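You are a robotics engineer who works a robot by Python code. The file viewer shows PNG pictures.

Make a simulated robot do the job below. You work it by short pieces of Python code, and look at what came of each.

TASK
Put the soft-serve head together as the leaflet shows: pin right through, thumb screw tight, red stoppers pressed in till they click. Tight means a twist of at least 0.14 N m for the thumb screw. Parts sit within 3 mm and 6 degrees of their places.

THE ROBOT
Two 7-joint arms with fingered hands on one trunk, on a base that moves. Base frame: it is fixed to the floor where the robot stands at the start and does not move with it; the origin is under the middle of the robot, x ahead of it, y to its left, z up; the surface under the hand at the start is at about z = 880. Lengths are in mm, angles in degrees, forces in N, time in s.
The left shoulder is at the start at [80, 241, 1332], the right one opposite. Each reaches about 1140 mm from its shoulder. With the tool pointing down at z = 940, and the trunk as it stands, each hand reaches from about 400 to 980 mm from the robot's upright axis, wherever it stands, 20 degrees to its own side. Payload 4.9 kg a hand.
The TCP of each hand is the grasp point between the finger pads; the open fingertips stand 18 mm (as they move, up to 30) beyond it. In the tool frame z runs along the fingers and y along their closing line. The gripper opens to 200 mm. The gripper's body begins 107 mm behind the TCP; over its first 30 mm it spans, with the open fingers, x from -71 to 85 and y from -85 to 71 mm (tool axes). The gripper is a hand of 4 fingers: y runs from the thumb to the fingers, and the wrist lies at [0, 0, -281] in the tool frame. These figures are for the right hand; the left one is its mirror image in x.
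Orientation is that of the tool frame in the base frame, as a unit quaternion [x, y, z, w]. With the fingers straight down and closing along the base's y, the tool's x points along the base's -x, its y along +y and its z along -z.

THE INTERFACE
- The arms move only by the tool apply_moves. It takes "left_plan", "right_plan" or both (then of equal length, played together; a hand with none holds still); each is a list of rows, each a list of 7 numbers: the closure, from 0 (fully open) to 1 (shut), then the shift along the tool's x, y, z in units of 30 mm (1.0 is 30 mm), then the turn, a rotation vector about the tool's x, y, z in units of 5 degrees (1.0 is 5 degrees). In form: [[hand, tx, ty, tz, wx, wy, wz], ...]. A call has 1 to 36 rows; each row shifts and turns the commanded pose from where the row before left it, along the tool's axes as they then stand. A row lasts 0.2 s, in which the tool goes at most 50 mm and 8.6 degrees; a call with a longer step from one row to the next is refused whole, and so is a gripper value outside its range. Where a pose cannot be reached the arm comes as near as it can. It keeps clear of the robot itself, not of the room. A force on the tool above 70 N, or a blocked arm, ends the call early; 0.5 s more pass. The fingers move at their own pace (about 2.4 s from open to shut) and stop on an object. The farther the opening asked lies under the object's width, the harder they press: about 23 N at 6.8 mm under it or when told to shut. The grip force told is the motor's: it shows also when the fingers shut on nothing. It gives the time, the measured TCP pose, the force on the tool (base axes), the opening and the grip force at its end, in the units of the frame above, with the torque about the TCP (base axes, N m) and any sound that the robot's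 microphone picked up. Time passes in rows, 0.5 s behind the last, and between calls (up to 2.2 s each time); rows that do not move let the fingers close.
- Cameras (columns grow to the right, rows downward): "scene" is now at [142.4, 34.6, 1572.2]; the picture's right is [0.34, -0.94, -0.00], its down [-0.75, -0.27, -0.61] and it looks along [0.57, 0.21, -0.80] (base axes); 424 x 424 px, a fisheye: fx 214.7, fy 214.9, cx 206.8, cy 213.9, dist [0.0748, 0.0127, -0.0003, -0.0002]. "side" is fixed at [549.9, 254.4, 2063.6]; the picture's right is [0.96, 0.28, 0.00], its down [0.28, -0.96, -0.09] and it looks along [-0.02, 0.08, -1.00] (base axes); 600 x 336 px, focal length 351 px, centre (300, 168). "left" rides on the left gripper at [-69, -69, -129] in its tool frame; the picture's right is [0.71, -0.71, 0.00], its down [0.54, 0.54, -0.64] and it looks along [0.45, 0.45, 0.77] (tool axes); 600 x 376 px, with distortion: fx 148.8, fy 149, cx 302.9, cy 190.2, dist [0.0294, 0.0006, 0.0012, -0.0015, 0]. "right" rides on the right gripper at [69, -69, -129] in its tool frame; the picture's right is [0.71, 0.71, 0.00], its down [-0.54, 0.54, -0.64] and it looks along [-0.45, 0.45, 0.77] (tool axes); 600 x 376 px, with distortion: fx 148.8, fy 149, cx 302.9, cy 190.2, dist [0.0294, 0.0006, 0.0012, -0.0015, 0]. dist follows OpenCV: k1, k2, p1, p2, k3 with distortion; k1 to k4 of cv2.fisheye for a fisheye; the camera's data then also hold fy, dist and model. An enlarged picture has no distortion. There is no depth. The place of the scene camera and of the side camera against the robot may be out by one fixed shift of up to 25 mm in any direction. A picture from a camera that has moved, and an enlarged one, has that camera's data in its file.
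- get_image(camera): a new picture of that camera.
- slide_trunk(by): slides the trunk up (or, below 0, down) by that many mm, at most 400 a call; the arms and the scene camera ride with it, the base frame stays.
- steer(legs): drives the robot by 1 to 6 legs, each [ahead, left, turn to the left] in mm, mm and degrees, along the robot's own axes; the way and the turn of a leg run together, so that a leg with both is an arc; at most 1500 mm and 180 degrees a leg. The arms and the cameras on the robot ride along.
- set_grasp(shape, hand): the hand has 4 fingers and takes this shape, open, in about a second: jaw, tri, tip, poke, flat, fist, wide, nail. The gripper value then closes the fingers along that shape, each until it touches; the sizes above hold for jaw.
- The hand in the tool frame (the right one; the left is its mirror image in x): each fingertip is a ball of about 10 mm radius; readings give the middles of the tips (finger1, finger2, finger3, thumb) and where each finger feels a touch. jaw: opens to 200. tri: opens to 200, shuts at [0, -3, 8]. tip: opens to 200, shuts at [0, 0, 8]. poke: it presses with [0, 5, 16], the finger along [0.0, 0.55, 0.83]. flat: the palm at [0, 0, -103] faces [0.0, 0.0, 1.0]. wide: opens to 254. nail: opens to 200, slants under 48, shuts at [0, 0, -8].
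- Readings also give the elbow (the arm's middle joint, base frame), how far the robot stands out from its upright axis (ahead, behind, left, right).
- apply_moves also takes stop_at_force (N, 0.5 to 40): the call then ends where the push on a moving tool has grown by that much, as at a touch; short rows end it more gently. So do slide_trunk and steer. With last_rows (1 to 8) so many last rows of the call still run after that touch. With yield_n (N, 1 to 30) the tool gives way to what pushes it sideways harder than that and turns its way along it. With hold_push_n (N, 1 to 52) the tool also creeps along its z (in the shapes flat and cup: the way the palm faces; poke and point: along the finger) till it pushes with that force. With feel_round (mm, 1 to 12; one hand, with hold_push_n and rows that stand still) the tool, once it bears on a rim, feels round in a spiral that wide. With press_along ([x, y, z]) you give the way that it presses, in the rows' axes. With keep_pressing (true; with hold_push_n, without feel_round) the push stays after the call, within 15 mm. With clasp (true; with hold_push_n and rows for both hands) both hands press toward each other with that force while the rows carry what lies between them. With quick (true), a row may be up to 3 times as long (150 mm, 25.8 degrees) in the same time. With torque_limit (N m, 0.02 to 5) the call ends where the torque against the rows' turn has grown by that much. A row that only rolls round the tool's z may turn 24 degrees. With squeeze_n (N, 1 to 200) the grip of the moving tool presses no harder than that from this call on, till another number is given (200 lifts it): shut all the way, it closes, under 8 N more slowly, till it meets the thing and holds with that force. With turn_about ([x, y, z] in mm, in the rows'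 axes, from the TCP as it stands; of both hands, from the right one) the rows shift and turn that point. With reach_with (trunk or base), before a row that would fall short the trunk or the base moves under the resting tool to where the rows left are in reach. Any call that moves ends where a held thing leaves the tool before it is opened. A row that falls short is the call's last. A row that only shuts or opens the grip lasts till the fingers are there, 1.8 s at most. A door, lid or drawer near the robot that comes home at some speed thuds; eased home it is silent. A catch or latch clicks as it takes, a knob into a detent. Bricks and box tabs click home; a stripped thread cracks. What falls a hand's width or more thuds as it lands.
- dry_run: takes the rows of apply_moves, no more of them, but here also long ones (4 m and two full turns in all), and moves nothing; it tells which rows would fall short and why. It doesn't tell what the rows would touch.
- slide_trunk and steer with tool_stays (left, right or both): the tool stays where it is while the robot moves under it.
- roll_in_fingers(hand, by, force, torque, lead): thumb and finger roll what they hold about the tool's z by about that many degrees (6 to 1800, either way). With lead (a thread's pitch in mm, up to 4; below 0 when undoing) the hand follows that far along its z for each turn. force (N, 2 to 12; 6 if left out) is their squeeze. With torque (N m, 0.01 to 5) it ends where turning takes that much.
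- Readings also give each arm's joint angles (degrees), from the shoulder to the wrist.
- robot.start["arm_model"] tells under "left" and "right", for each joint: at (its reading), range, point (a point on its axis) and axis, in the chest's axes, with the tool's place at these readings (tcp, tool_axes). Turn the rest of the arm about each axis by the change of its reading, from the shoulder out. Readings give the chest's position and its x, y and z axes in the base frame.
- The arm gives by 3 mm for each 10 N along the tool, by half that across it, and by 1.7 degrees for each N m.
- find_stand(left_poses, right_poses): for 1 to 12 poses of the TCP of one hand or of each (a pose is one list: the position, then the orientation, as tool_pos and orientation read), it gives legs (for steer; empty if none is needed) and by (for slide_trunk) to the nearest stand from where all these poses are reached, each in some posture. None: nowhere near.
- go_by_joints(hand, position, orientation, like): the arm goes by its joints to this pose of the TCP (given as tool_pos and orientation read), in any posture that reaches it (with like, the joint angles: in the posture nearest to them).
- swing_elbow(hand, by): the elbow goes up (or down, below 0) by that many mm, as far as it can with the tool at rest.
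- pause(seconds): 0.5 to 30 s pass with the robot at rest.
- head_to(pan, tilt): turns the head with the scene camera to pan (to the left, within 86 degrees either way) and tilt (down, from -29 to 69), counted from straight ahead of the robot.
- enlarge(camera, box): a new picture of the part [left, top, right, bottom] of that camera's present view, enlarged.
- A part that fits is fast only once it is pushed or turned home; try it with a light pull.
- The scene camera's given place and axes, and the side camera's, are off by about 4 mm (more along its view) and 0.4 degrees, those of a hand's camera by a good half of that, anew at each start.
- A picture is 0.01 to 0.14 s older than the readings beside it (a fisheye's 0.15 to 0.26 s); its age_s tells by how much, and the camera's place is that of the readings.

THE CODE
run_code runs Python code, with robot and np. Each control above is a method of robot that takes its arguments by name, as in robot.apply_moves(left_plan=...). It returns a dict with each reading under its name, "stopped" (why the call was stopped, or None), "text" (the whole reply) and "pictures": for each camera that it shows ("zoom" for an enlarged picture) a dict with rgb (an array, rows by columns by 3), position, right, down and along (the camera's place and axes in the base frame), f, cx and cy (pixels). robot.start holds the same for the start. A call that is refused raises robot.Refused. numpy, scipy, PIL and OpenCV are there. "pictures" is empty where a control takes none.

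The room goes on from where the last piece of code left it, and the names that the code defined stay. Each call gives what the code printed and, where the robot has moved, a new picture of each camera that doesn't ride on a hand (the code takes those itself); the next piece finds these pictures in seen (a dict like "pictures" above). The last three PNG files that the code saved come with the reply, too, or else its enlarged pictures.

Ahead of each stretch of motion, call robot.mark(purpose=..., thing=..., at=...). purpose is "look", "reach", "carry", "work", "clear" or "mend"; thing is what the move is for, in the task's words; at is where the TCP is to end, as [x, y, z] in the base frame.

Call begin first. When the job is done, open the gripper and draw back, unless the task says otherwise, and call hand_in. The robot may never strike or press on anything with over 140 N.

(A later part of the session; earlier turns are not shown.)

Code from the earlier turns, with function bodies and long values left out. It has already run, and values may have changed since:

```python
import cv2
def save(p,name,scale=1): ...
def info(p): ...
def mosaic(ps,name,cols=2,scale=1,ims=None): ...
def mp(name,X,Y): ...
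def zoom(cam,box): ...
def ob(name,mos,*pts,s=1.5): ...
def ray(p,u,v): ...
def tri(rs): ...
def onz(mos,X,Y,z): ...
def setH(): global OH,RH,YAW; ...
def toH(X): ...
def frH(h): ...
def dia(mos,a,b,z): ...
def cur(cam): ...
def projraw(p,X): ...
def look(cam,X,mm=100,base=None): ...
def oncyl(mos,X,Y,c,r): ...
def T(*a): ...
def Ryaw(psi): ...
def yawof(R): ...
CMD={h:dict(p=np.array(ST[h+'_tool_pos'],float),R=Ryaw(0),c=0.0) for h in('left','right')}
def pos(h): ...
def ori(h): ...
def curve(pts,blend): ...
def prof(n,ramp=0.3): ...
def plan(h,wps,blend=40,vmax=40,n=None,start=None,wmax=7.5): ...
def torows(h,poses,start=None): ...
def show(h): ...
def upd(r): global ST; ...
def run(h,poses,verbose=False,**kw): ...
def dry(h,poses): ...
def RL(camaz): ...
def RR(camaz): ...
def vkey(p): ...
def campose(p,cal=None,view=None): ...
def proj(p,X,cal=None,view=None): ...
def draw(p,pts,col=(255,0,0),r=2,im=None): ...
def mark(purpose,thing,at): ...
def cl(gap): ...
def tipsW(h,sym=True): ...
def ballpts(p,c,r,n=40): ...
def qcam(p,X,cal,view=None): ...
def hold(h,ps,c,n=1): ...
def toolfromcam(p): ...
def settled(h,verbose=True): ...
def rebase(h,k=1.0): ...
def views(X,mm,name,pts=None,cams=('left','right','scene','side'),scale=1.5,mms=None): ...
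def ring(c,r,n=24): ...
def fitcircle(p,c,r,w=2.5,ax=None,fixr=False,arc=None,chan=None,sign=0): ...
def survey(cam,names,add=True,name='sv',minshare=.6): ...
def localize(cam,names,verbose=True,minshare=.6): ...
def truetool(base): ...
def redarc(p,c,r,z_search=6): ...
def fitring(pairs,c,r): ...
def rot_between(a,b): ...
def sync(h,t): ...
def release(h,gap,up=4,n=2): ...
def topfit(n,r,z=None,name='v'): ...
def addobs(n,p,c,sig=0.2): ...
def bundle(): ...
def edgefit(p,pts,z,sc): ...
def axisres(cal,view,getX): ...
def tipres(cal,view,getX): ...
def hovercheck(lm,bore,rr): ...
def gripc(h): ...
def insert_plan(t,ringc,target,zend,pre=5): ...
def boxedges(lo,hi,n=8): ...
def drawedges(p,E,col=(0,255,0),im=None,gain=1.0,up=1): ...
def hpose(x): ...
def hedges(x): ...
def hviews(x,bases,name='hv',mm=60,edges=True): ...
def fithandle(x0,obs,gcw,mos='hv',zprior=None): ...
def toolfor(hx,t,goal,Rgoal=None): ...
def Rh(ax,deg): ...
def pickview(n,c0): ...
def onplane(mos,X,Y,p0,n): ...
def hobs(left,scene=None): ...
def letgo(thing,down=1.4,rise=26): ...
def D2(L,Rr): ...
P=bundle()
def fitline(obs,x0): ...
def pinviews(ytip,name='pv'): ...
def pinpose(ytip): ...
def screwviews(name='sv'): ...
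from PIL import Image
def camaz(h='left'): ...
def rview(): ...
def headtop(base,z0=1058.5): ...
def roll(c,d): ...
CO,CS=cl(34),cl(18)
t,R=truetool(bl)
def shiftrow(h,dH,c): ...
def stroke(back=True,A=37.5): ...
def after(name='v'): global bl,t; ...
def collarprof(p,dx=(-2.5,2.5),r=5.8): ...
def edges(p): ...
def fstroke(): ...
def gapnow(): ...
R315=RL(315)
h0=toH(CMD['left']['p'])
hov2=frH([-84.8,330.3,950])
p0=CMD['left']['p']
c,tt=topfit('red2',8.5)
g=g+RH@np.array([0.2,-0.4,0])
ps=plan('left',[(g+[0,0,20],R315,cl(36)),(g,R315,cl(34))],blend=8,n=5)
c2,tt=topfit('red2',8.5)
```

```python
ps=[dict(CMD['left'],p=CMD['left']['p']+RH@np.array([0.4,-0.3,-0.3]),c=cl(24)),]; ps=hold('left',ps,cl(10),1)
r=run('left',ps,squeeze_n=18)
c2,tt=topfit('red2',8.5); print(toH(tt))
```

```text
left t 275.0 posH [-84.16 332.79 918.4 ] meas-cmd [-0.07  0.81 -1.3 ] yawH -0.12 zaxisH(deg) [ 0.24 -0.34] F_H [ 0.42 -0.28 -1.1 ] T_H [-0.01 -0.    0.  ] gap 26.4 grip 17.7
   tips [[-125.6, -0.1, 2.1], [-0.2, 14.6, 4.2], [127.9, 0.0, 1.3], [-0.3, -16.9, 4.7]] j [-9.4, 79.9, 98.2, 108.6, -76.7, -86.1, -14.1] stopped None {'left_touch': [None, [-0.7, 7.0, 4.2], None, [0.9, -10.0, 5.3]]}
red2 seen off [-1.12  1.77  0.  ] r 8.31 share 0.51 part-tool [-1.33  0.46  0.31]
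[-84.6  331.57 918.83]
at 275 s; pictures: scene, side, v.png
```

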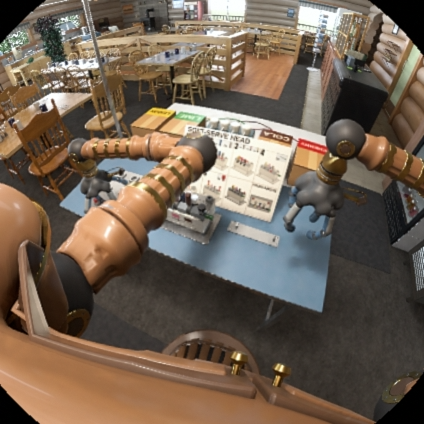

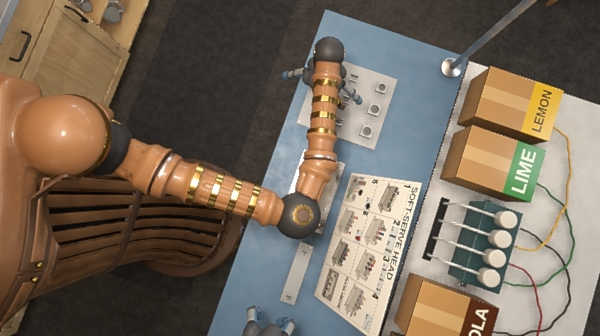

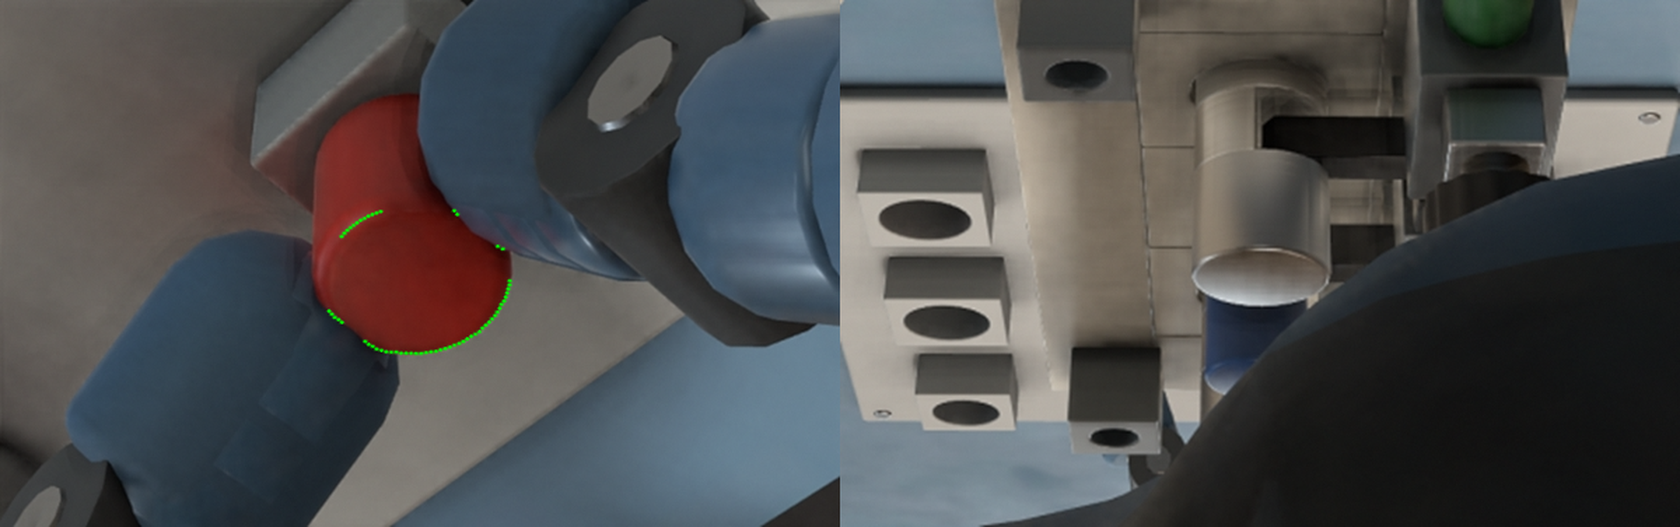

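```python
p0=CMD['left']['p']; h0=toH(p0)
off=toH(tt)-h0; print('true-cmd',off)
hovR=frH([33.2+0.8,-87.8+1.0,1066])
mark('carry','red stopper',hovR)
ps=plan('left',[(p0+[0,0,22],None,None)],n=3)[:2]
ps+=plan('left',[(p0+[0,0,70],None,None),(frH([25,215,1095]),None,None),(frH([34,100,1110]),None,None),(frH([34,-86.8,1108]),None,None),(hovR,None,None)],blend=35,vmax=42,start=ps[-1])
for q in ps: print(toH(q['p']))
r=run('left',ps)
bl=localize('left',['sockR','shole'][:1]); t,R=truetool(bl); print('tool',toH(t))
br=cur('right'); bs=localize('scene',['sockR','sockL'],False)
X=frH([33.2,-87.8,1040])
mosaic([look('left',X,70,bl),look('right',X,70,br),look('scene',X,100,bs),look('side',X,100)],'v',2,1.5)
```

```text
true-cmd [-0.51 -0.41 -0.87]
[-84.09 331.98 926.2 ]
[-84.09 331.98 935.2 ]
[-84.09 331.98 940.38]
[-84.09 331.98 955.23]
[-80.99 328.66 979.84]
[ -66.84  313.48 1006.16]
[ -44.29  289.31 1028.12]
[ -20.7   264.   1050.89]
[   2.9   238.7  1073.67]
[  22.11  207.91 1092.82]
[  28.67  168.12 1101.12]
[  31.84  127.16 1106.4 ]
[  33.76   85.91 1109.41]
[  34.     44.49 1109.41]
[  34.      3.07 1108.96]
[  34.    -36.6  1108.54]
[  34.    -70.09 1104.82]
[  34.    -85.32 1085.9 ]
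[  34.    -86.8  1071.18]
[  34.   -86.8 1066. ]
left t 280.0 posH [  33.93  -86.29 1067.6 ] meas-cmd [-0.07  0.51  1.6 ] yawH -0.12 zaxisH(deg) [ 0.24 -0.34] F_H [ 0.14 -0.59  0.1 ] T_H [0.01 0.   0.  ] gap 26.1 grip 17.9
   tips [[-115.0, -0.4, 5.8], [-0.2, 14.6, 4.2], [121.3, 0.5, 4.0], [-0.3, -16.9, 4.7]] j [-61.6, 87.0, 85.1, 120.7, -88.7, -95.5, 27.6] stopped None {'left_touch': [None, [0.4, 7.4, 4.2], None, [-0.1, -10.1, 3.8]]}
left view fix [ 1.   -0.97 -0.21  0.28  0.28  0.05] on [('sockR', [-0.2, 3.1])] res 0.3
tool [  33.37  -88.19 1066.71]
at 280 s; pictures: scene, side, v.png
```

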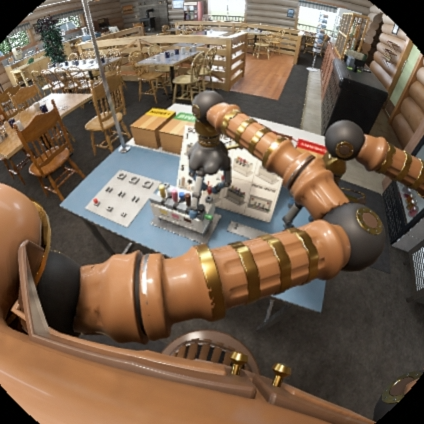

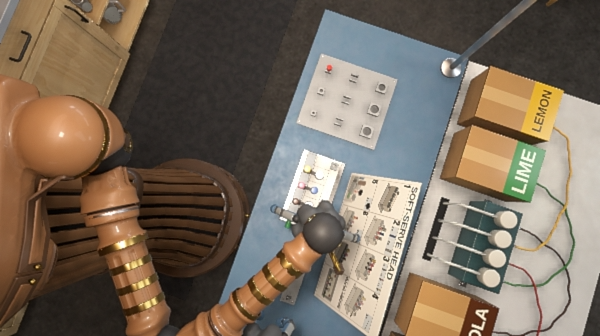

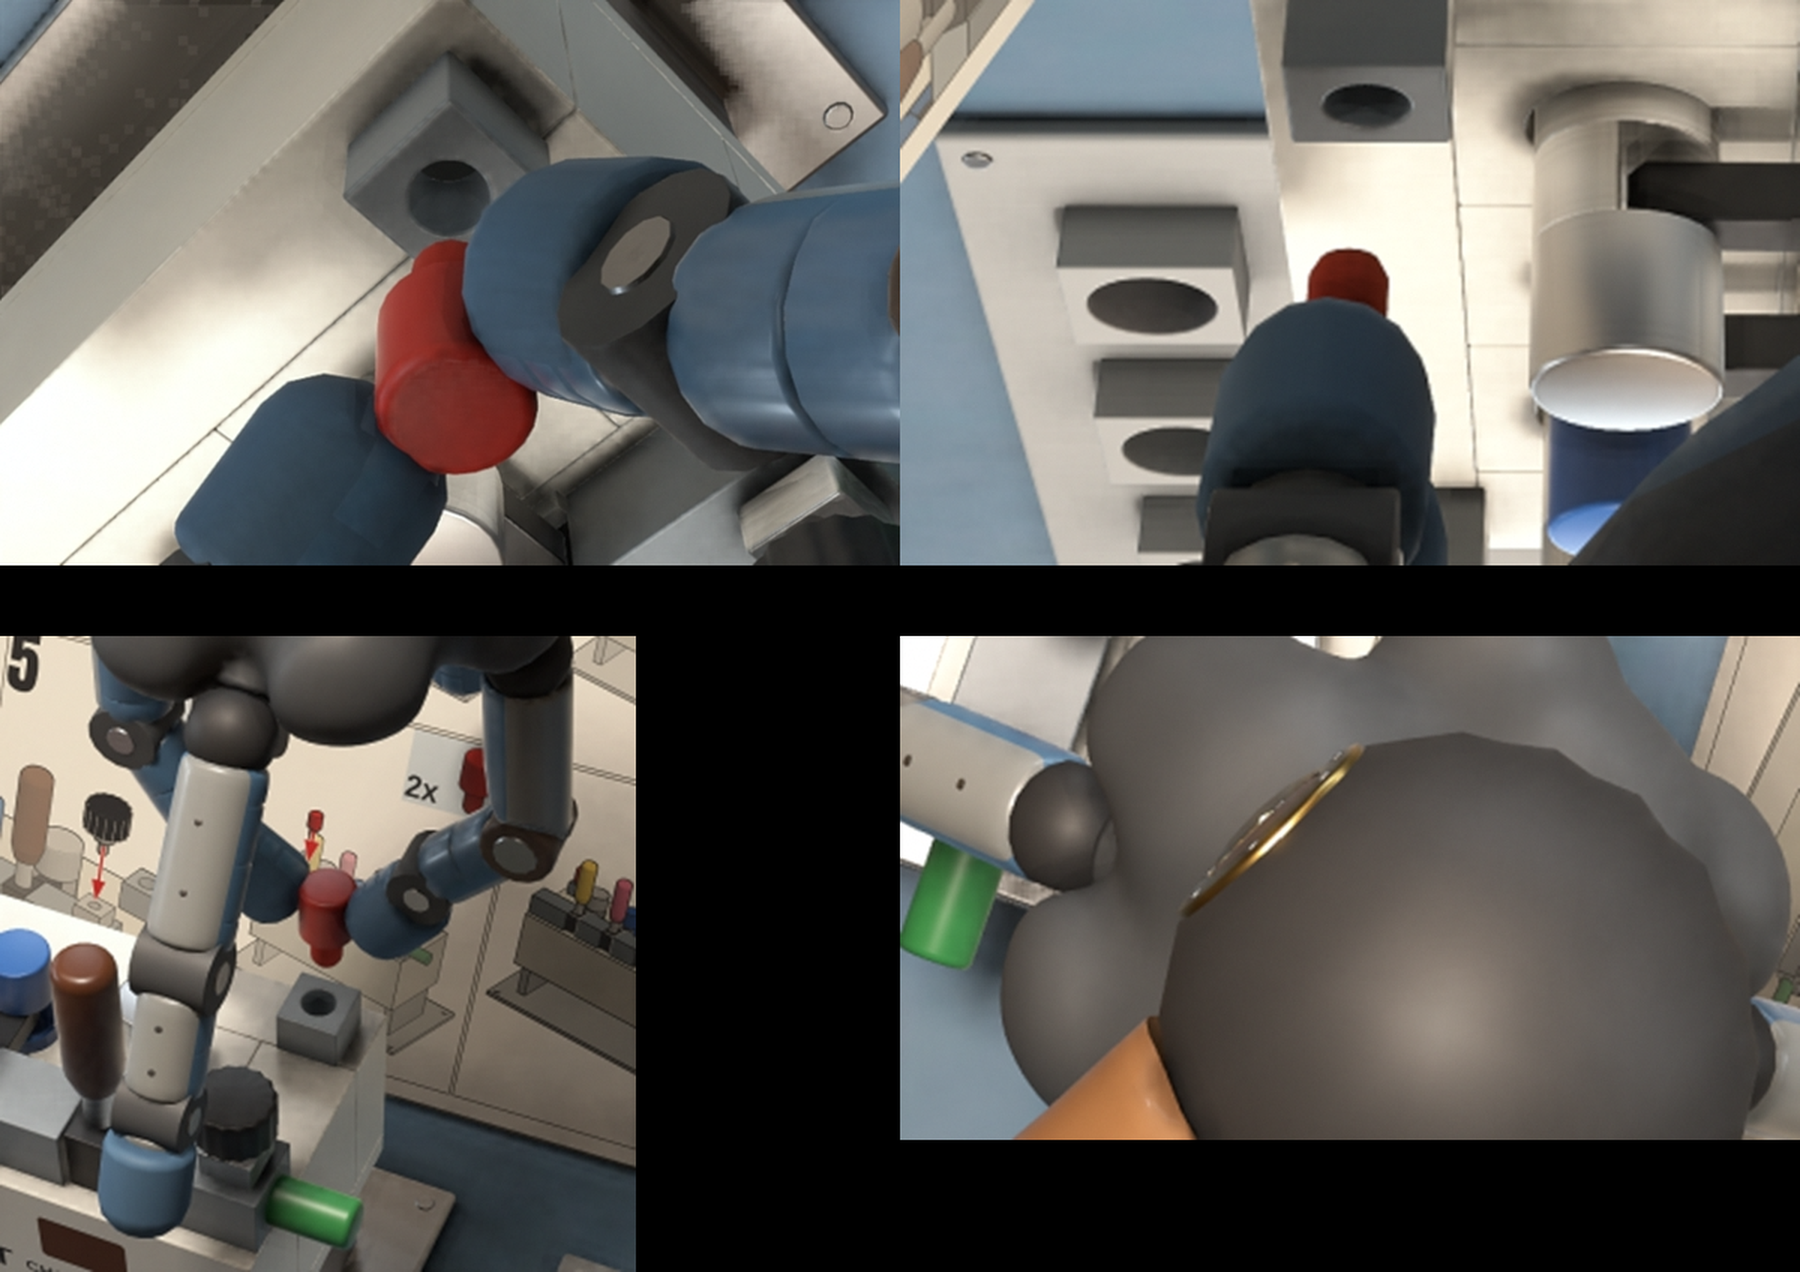

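```python
def redmask(p):
    a=np.asarray(p['rgb']).astype(float); return (a[...,0]-np.maximum(a[...,1],a[...,2]))/(a[...,0]+12)
def stviews(sock,z=1040,name='v',cams=('left','right','scene')):
    out=[]; X=P[sock].copy(); X[2]=z
    for cam in cams:
        b=localize(cam,[sock]); out.append(look(cam,X,62,b))
    return out
SV=stviews('sockR')
def stmodel(c,tilt=(0,0),L=30,H=18,rs=5.4):
    ax=RH@np.array([np.radians(tilt[0]),np.radians(tilt[1]),1.]); 
    return np.vstack([ring(c-ax*1.0,9,48),ring(c-ax*H,9,48),ring(c-ax*(L-1.5),rs,32),ring(c-ax*L,rs-1.2,24)])
c0=t+RH@np.array([0.2,-0.9,0.6])
print(toH(c0))
mosaic(SV,'v',2,1.5,ims=[draw(p,np.vstack([stmodel(c0),ring(P['sockR'],5.8,32)]),col=(0,255,0),r=.6) for p in SV])
```

```text
left view fix [ 0.98 -0.99 -0.22  0.29  0.27  0.05] on [('sockR', [-0.2, 3.1])] res 0.3
right view fix [-0.09  0.06 -0.04 -0.05 -0.05  0.02] on [('sockR', [-0.6, -1.0])] res 0.0
scene view fix [ 0.  0.  0. -0.  0.  0.] on [('sockR', [0.0, 0.1])] res 0.0
[  33.57  -89.09 1067.31]
at 280 s; pictures: v.png
```

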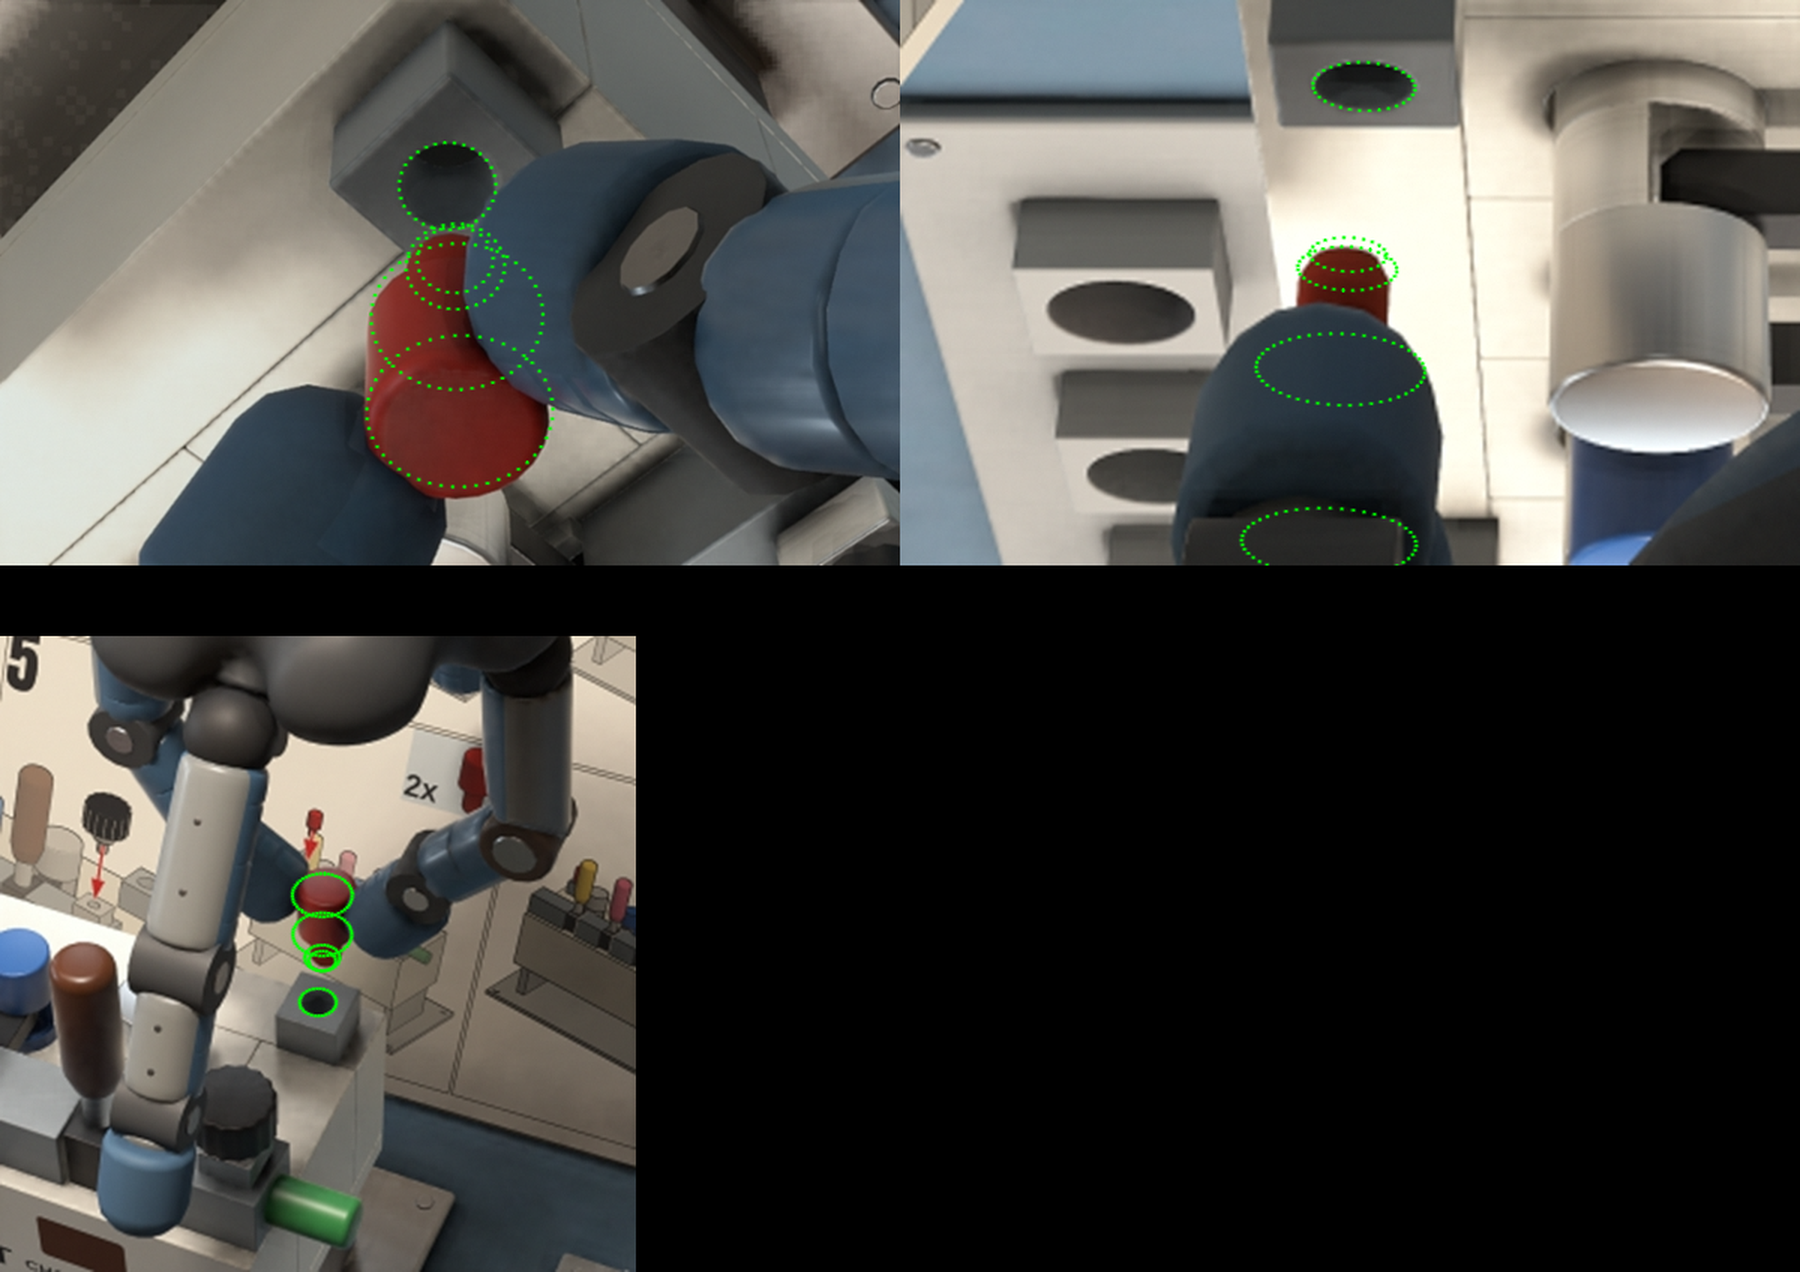

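```python
def crop(p,X,half,sc,pts=None):
    uv=proj(p,X); u,v=int(uv[0]),int(uv[1]); im=np.asarray(p['rgb']).astype(np.uint8)
    x0,y0=max(u-half,0),max(v-half,0)
    o=cv2.resize(im[y0:y0+2*half,x0:x0+2*half],None,fx=sc,fy=sc,interpolation=cv2.INTER_CUBIC)
    o=(255*(o/255.)**.75).astype(np.uint8)
    if pts is not None:
        for q in proj(p,pts): cv2.circle(o,(int((q[0]-x0+.5)*sc-.5),int((q[1]-y0+.5)*sc-.5)),1,(0,255,0),-1)
    out=np.zeros((2*half*sc,2*half*sc,3),np.uint8); out[:o.shape[0],:o.shape[1]]=o; return out
c0=frH([33.85,-88.9,1068.0])
def block(n,h=11): 
    c=P[n]; e=np.linspace(-h,h,9); return np.array([c+RH@np.array(q) for a in e for q in ([a,h,0],[a,-h,0],[h,a,0],[-h,a,0])])
pts=np.vstack([stmodel(c0,rs=5.0),ring(P['sockR'],5.8,32),block('sockR')])
X=frH([33.2,-87.8,1040])
Image.fromarray(np.hstack([crop(SV[2],X,90,5,pts),crop(SV[0],X,150,3,pts)])).save('c.png')
```

```text
at 280 s; pictures: c.png
```

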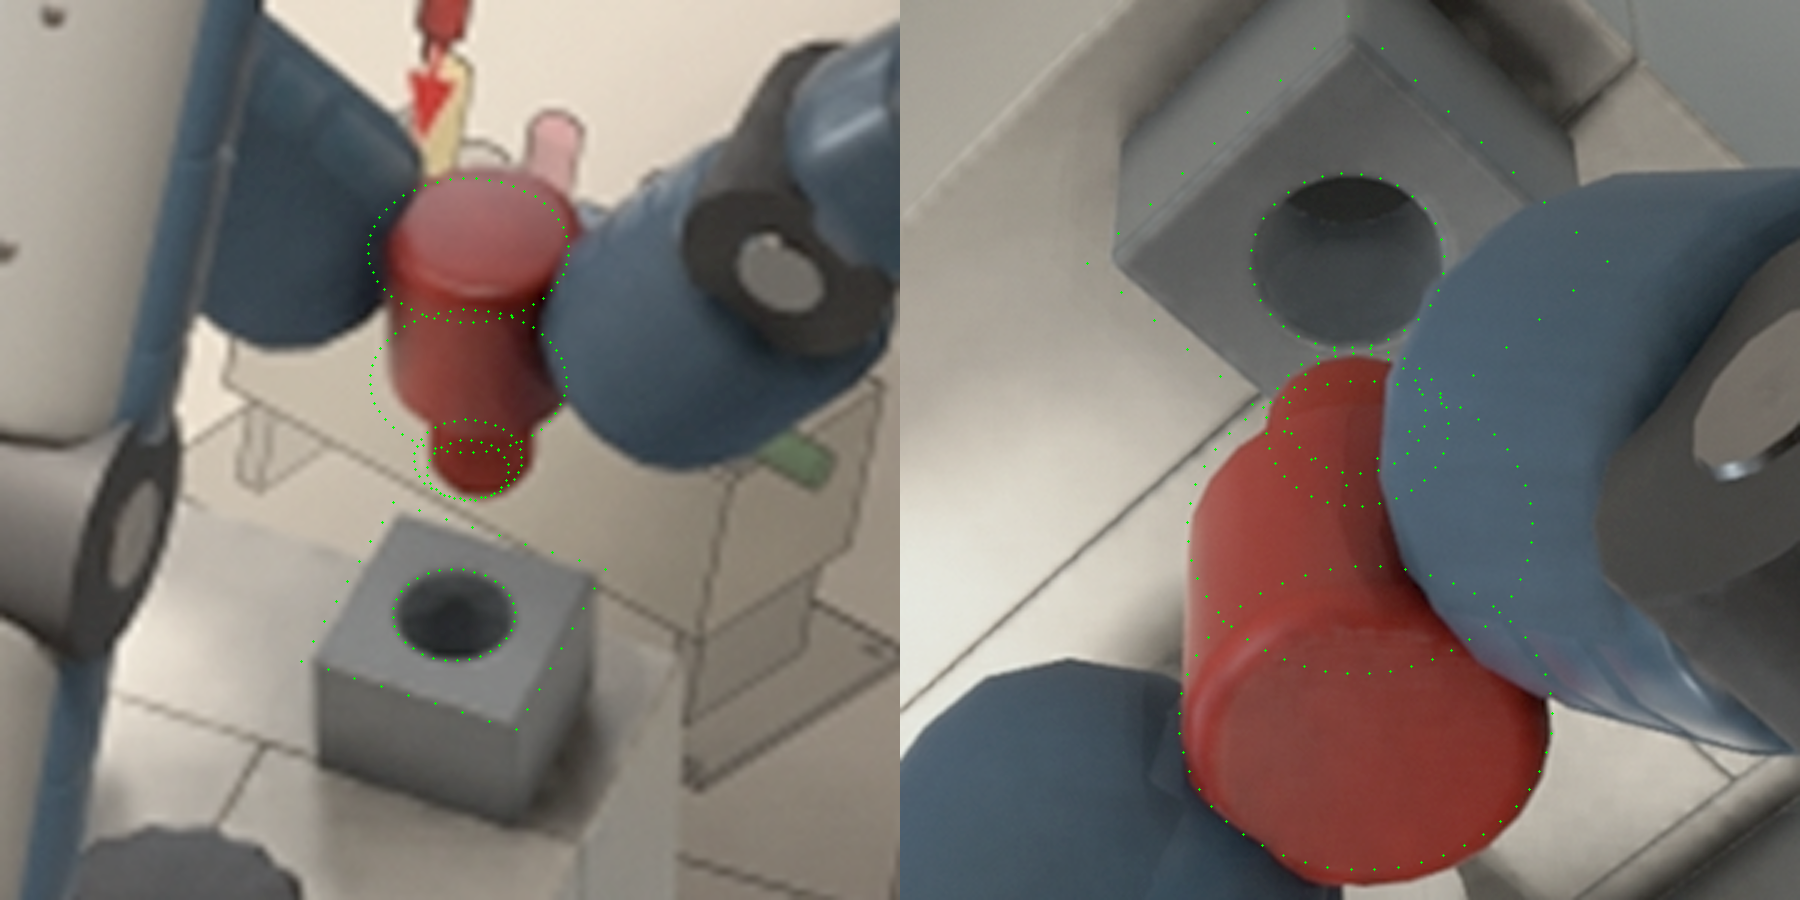

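```python
p1=CMD['left']['p']+RH@np.array([-0.9,1.5,-16.0])
mark('carry','red stopper',p1)
r=run('left',plan('left',[(CMD['left']['p']+RH@np.array([-0.9,1.5,-7]),None,None),(p1,None,None)],blend=3,n=4))
SV=stviews('sockR',1030)
c0=frH([33.2,-87.8,1052.0])
pts=np.vstack([stmodel(c0,rs=5.0),ring(P['sockR'],5.8,32)]); X=frH([33.2,-87.8,1028])
Image.fromarray(np.hstack([crop(SV[2],X,60,5,pts),crop(SV[0],X,100,3,pts),crop(SV[1],X,100,3,pts)])).save('c.png')
```

```text
left t 281.1 posH [  31.71  -86.02 1050.3 ] meas-cmd [-1.39 -0.72  0.3 ] yawH -0.12 zaxisH(deg) [ 0.24 -0.34] F_H [-0.53  0.47  0.2 ] T_H [-0.01  0.04 -0.01] gap 26.1 grip 17.9
   tips [[-115.0, -0.4, 5.8], [-0.2, 14.6, 4.2], [121.3, 0.5, 4.0], [-0.3, -16.9, 4.7]] j [-61.5, 85.7, 86.6, 120.9, -86.9, -94.9, 27.3] stopped None {'left_touch': [None, [-0.2, 7.7, 4.4], None, [0.0, -10.1, 5.2]]}
left no landmarks
right view fix [-0.1   0.05 -0.03 -0.04 -0.06  0.02] on [('sockR', [-0.7, -0.8])] res 0.0
scene view fix [ 0.01  0.02  0.   -0.02  0.01  0.  ] on [('sockR', [0.4, 0.3])] res 0.0
at 281 s; pictures: scene, side, c.png
```

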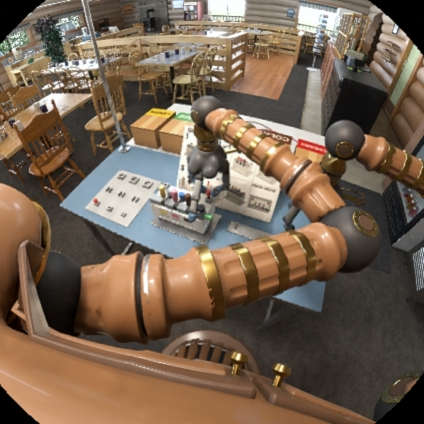

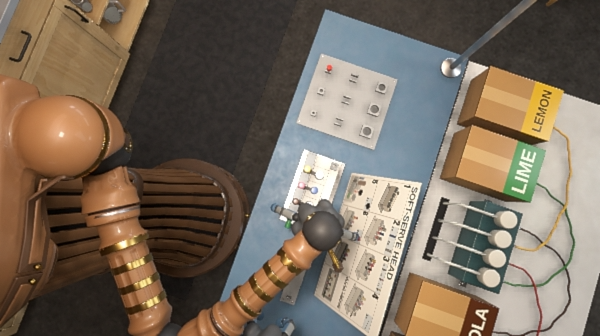

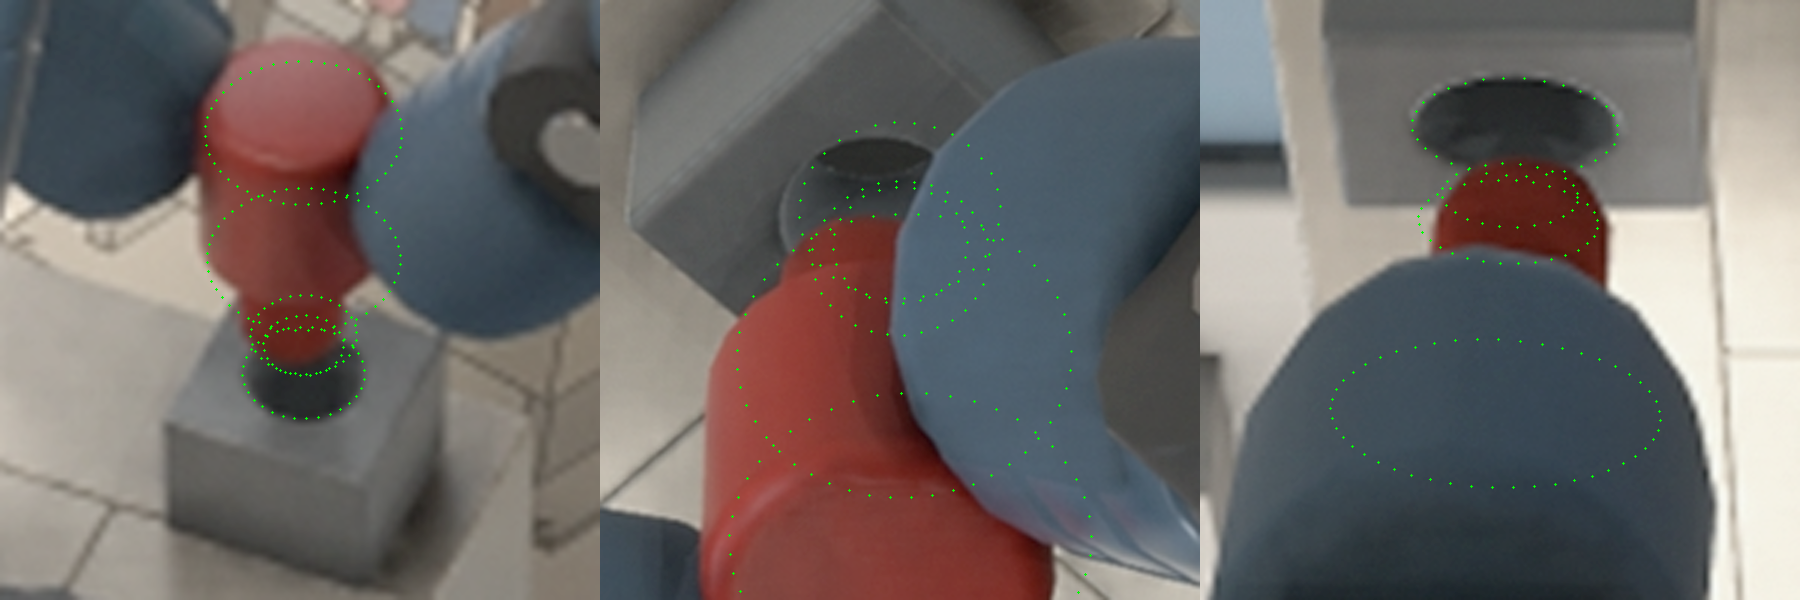

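```python
p0=CMD['left']['p']; p1=p0+RH@np.array([0.45,-0.65,-18.0])
mark('carry','red stopper',p1)
ps=[dict(CMD['left'],p=p0+RH@np.array([0.45,-0.65,-z])) for z in (1.5,4,7,10,12,14,16,18)]
r=run('left',ps,verbose=True,stop_at_force=4)
def stlook(sock='sockR',cams=('scene','left','right')):
    X=P[sock]+[0,0,8]; ims=[]
    for cam,half,sc in zip(cams,(60,100,100),(5,3,3)):
        ims.append(crop(look(cam,X,62),X,half,sc))
    Image.fromarray(np.hstack(ims)).save('c.png')
stlook()
```

```text
clock: 283.1
left_tool_pos: [600.0, 195.3, 1033.3]
left_orientation: [0.031, 1.0, -0.003, 0.002]
left_force: [1.9, 0.6, 2.7]
left_torque: [-0.03, -0.04, -0.02]
left_finger_gap: 26.4
left_grip_force: 18.0
left_shape: tip
left_fingertips: [[-115.0, -0.4, 5.8], [-0.2, 14.6, 4.2], [121.3, 0.5, 4.0], [-0.3, -16.9, 4.7]]
left_touch: [-, [0.4, 8.0, 4.2], -, [0.5, -10.1, 4.4]]
left_joint angles: [-61.7, 84.5, 88.1, 120.8, -85.0, -94.2, 27.6]
left_elbow: [326.7, -131.5, 1292.5]
right_tool_pos: [546.4, -116.5, 1085.2]
right_orientation: [-0.355, 0.935, -0.002, -0.001]
right_force: [-0.5, -0.1, 0.5]
right_torque: [-0.01, -0.05, 0.03]
right_finger_gap: 61.2
right_grip_force: 0.1
right_shape: jaw
right_fingertips: [[40.7, 0.4, 8.9], [0.4, 39.4, 7.9], [-38.7, 0.0, 7.9], [0.2, -39.9, 8.3]]
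right_joint angles: [43.3, 91.6, -85.3, 126.3, 93.1, -93.0, -48.5]
right_elbow: [433.2, -517.2, 1350.0]
left joints allow a turn about the tool's z of: [200.0, -140.0]
trunk travel left (down, up): [-348.0, 492.0]
robot x, y, heading: [-2.5, 0.1, 0.2]
stands out: [727.0, 299.0, 344.0, 595.0]
chest position: [23.5, -1.9, 1335.9]
chest axes: [[0.9999, 0.0, -0.0173], [0.0, 1.0, 0.0018], [0.0173, -0.0018, 0.9998]]
head pan, tilt: [20.0, 51.8]
heard: snap
left t 283.1 posH [  33.12  -86.24 1033.3 ] meas-cmd [-0.43 -0.29  1.3 ] yawH -0.12 zaxisH(deg) [ 0.24 -0.34] F_H [1.86 0.71 2.7 ] T_H [-0.03 -0.04 -0.02] gap 26.4 grip 18.0
   tips [[-115.0, -0.4, 5.8], [-0.2, 14.6, 4.2], [121.3, 0.5, 4.0], [-0.3, -16.9, 4.7]] j [-61.7, 84.5, 88.1, 120.8, -85.0, -94.2, 27.6] stopped None {'left_touch': [None, [0.4, 8.0, 4.2], None, [0.5, -10.1, 4.4]]}
at 283 s; pictures: scene, side, c.png
```

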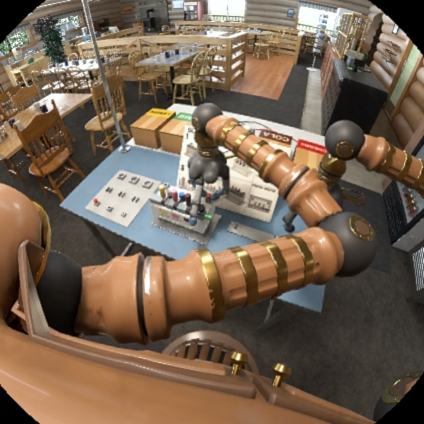

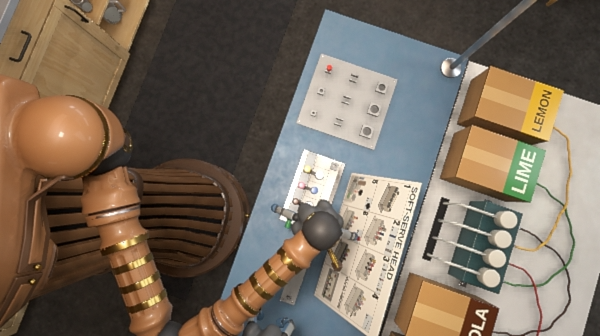

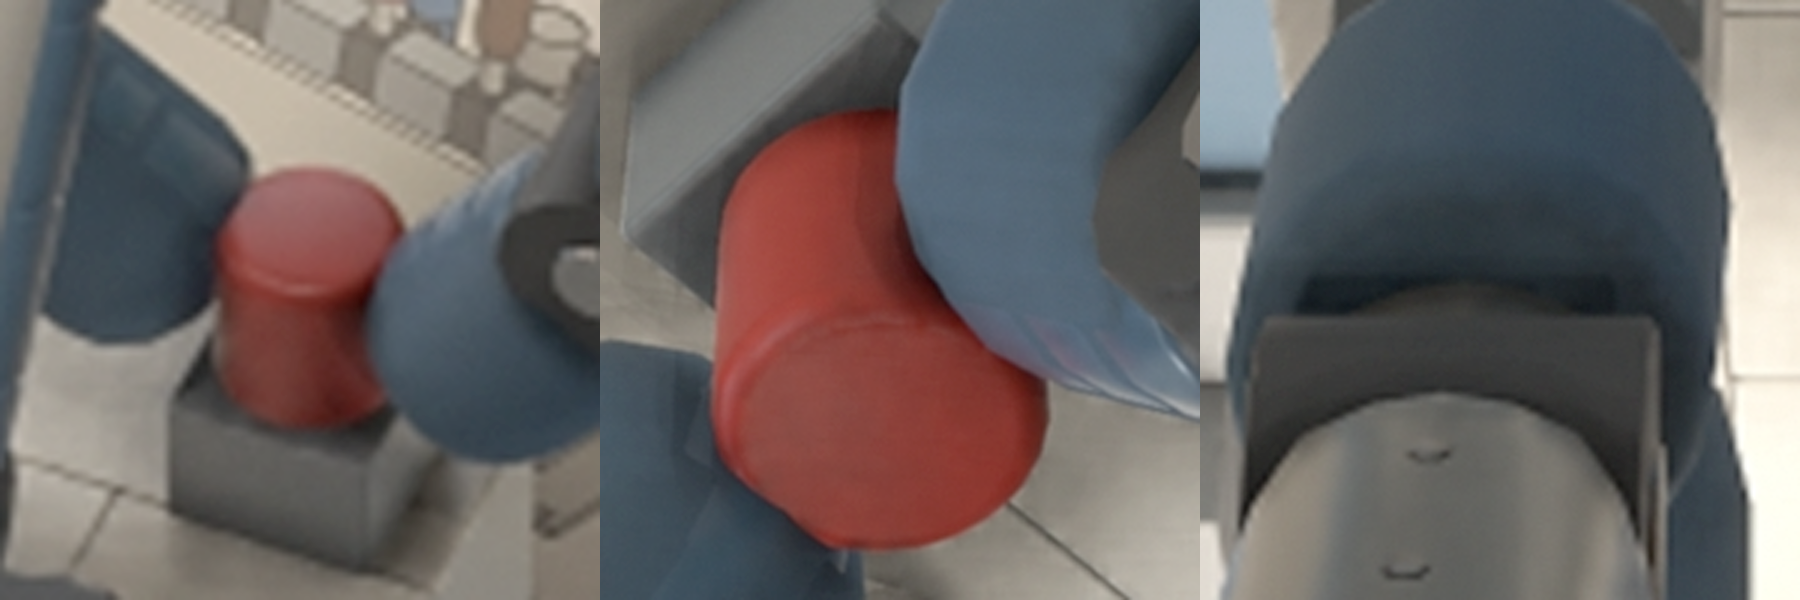

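```python
p0=CMD['left']['p']; mark('work','red stopper',p0-[0,0,2])
ps=[dict(CMD['left'],p=p0+RH@np.array([0.3,0.1,-z])) for z in (1,2,3,4)]
r=run('left',ps,stop_at_force=5); print([l for l in r['text'].split('\n') if 'heard' in l]); stlook()
```

```text
left t 284.3 posH [  33.41  -86.02 1033.2 ] meas-cmd [0. 0. 0.] yawH -0.12 zaxisH(deg) [ 0.35 -0.33] F_H [ 0.52 -0.37  3.  ] T_H [-0.01 -0.   -0.02] gap 26.1 grip 18.2
   tips [[-115.0, -0.4, 5.8], [-0.2, 14.6, 4.2], [121.3, 0.5, 4.0], [-0.3, -16.9, 4.7]] j [-61.6, 84.5, 88.1, 120.8, -84.9, -94.3, 27.6] stopped stopped in row 4 (left hand): the force on the tool changed by as much as was asked; the commanded pose now lies on the row's line, as far along as the tool got {'left_touch': [None, [-0.2, 6.5, 4.0], None, [0.7, -9.2, 4.9]]}
[]
at 284 s; pictures: scene, side, c.png
```

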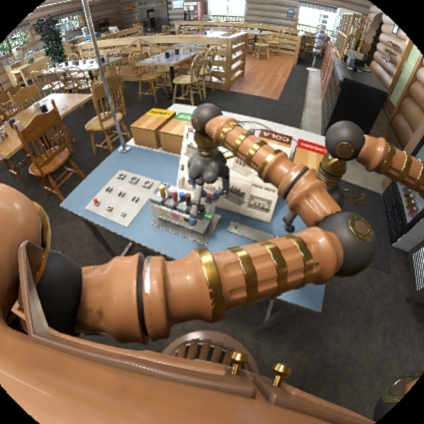

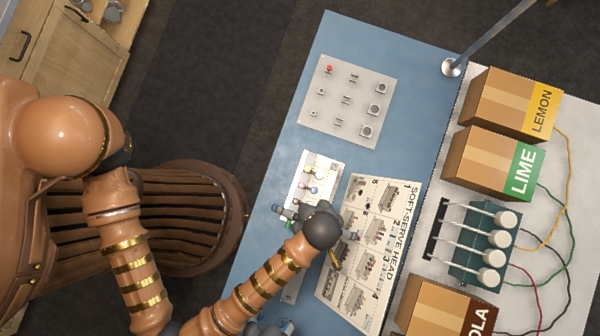

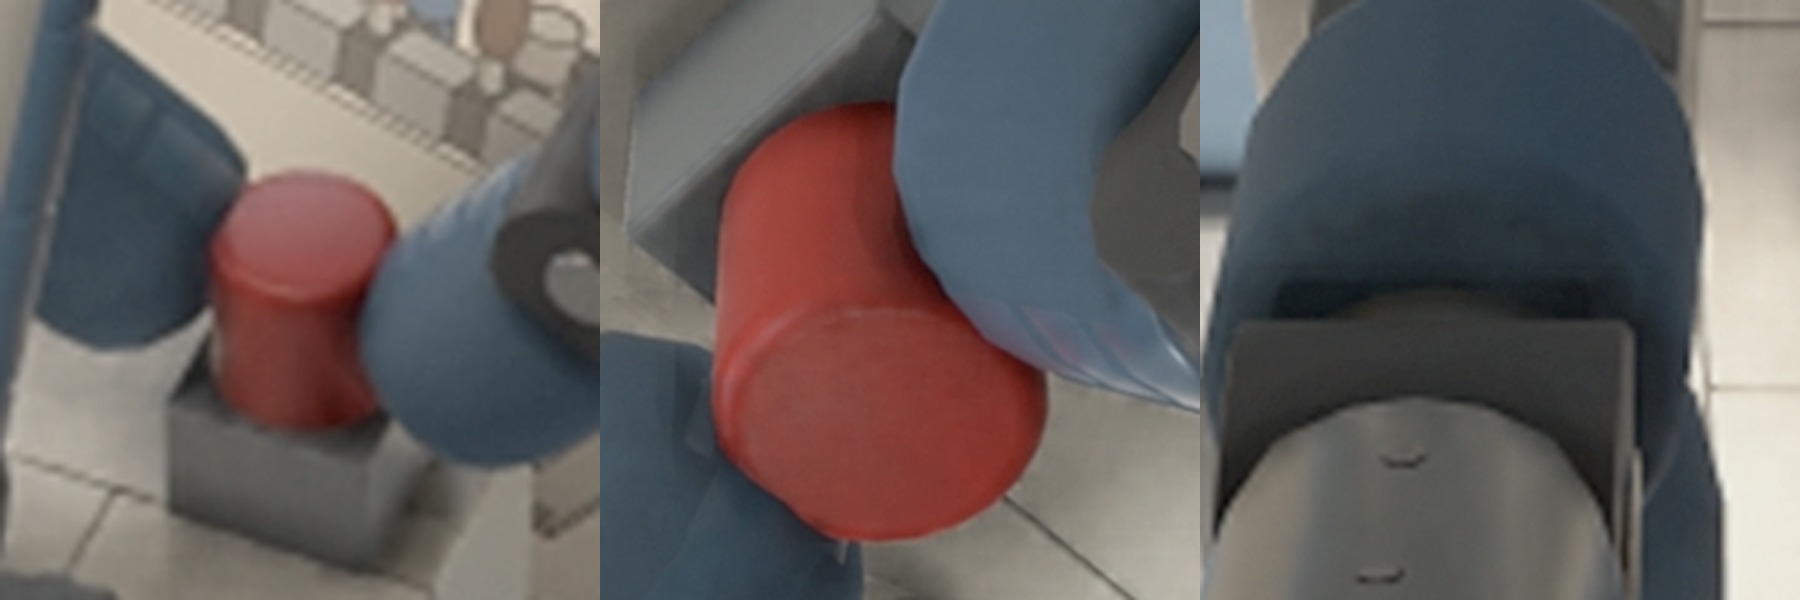

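```python
p0=CMD['left']['p']; mark('work','red stopper',p0+[0,0,1.5])
ps=[dict(CMD['left'],p=p0+[0,0,z]) for z in (0.7,1.3,1.8,2.3)]; ps=hold('left',ps,CMD['left']['c'],2)
r=run('left',ps,stop_at_force=5.5); print([l for l in r['text'].split('\n') if 'heard' in l]); stlook()
```

```text
left t 285.6 posH [  33.56  -85.11 1033.7 ] meas-cmd [ 0.15  0.91 -1.8 ] yawH -0.12 zaxisH(deg) [ 0.35 -0.33] F_H [ 0.66 -2.67 -3.9 ] T_H [-0.05 -0.    0.03] gap 26.3 grip 17.7
   tips [[-115.0, -0.4, 5.8], [-0.2, 14.6, 4.2], [121.3, 0.5, 4.0], [-0.3, -16.9, 4.7]] j [-61.6, 84.5, 88.0, 120.8, -85.0, -94.3, 27.5] stopped None {'left_mean force': [0.36, -2.56, -2.75], 'left_touch': [None, [-0.6, 7.0, 4.2], None, [0.1, -9.7, 5.5]], 'right_mean force': [0.3, -0.3, 0.07]}
[]
at 286 s; pictures: scene, side, c.png
```

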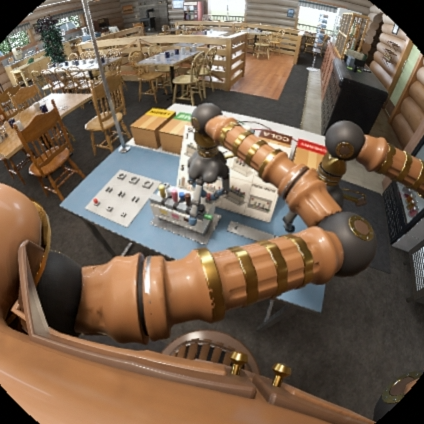

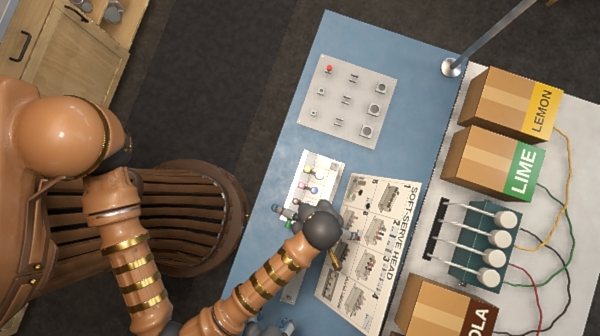

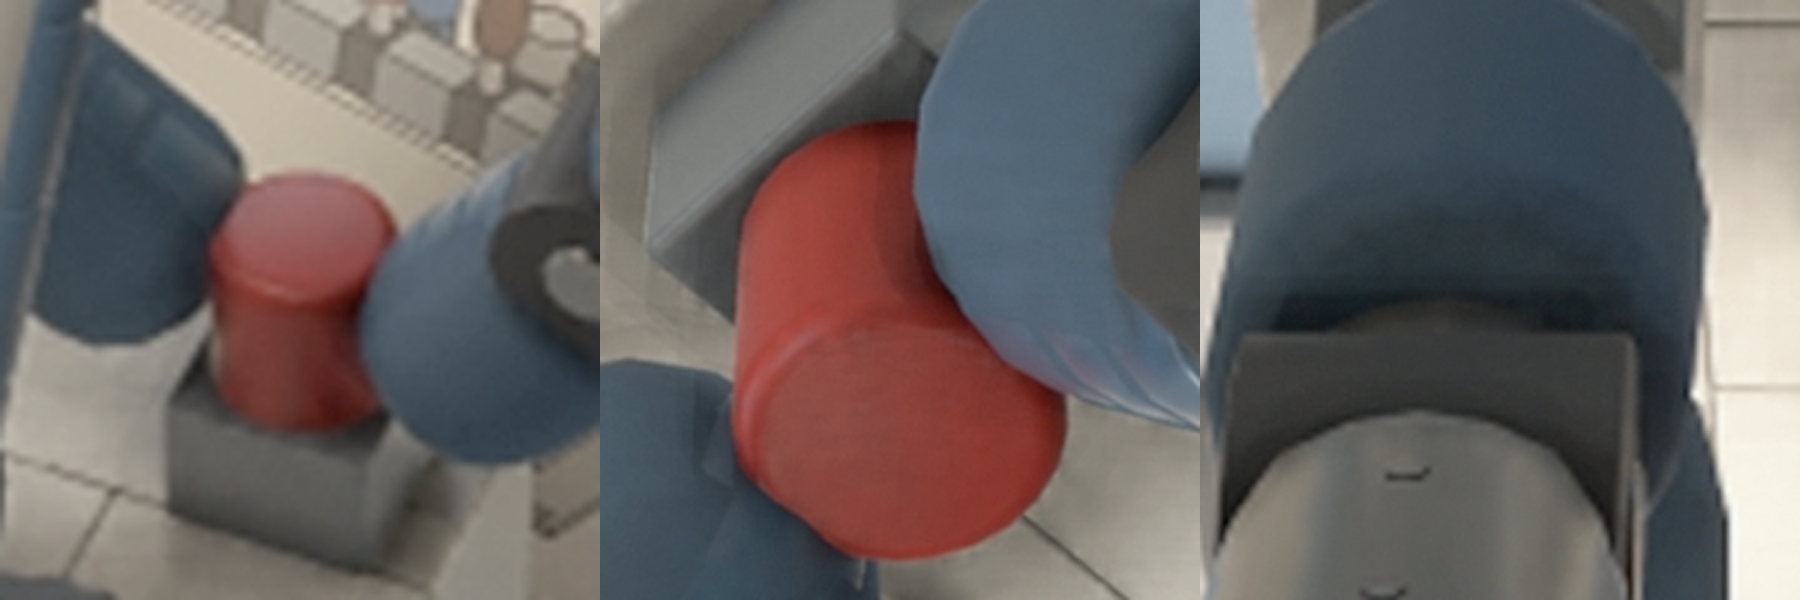

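```python
p0=CMD['left']['p']; mark('clear','red stopper',p0+[0,0,24])
ps=[dict(CMD['left'],p=p0-[0,0,1.0],c=cl(22)),dict(CMD['left'],p=p0-[0,0,1.0],c=cl(32))]; ps+=plan('left',[(p0+[0,0,24],None,cl(36))],n=3,start=ps[-1])
r=run('left',ps); print([l for l in r['text'].split('\n') if 'heard' in l])
stlook()
hov1=frH([-84.8,410.1+1.5,950]); mark('reach','red stopper',hov1)
ps=plan('left',[(frH([33.5,-86,1105]),None,cl(38)),(frH([33,110,1108]),None,None),(frH([15,230,1095]),None,None),(frH([-84.8,411.6,1005]),None,None),(hov1,None,None)],blend=35,vmax=42)
for q in ps: print(toH(q['p']))
dry('left',ps)
```

```text
left t 287.7 posH [  30.53  -86.39 1059.3 ] meas-cmd [-2.88 -0.37 -0.2 ] yawH -0.12 zaxisH(deg) [ 0.24 -0.22] F_H [-0.37  1.08  0.  ] T_H [-0.03  0.01  0.  ] gap 36.2 grip 0.0
   tips [[-143.8, -0.4, -12.5], [0.0, 26.9, 7.7], [142.0, -0.7, -10.6], [-0.1, -27.4, 8.4]] j [-61.6, 85.7, 85.4, 121.1, -87.4, -95.8, 27.3] stopped None {}
[]
[  33.42  -86.02 1064.19]
[  33.45  -85.58 1077.26]
[  33.46  -76.46 1097.12]
[  33.4   -47.75 1105.59]
[  33.31  -10.76 1106.15]
[  33.21   29.59 1106.77]
[  33.1    70.37 1107.39]
[  31.63  111.11 1106.87]
[  26.78  151.45 1103.51]
[  20.77  191.56 1099.16]
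[  11.71  230.52 1091.83]
[  -4.3   265.12 1077.6 ]
[ -22.32  297.9  1061.35]
[ -40.34  330.69 1045.1 ]
[ -58.16  363.13 1029.02]
[ -74.28  392.46 1013.38]
[-83.29 408.86 989.76]
[-84.8  411.6  967.78]
[-84.8  411.6  954.69]
[-84.8 411.6 950. ]
every row is in reach
left fingertips at the last pose, as now bent (base frame): [[656.0, 691.0, 960.0], [514.0, 726.0, 940.0], [370.0, 708.0, 957.0], [510.0, 672.0, 940.0]]
at 288 s; pictures: scene, side, c.png
```

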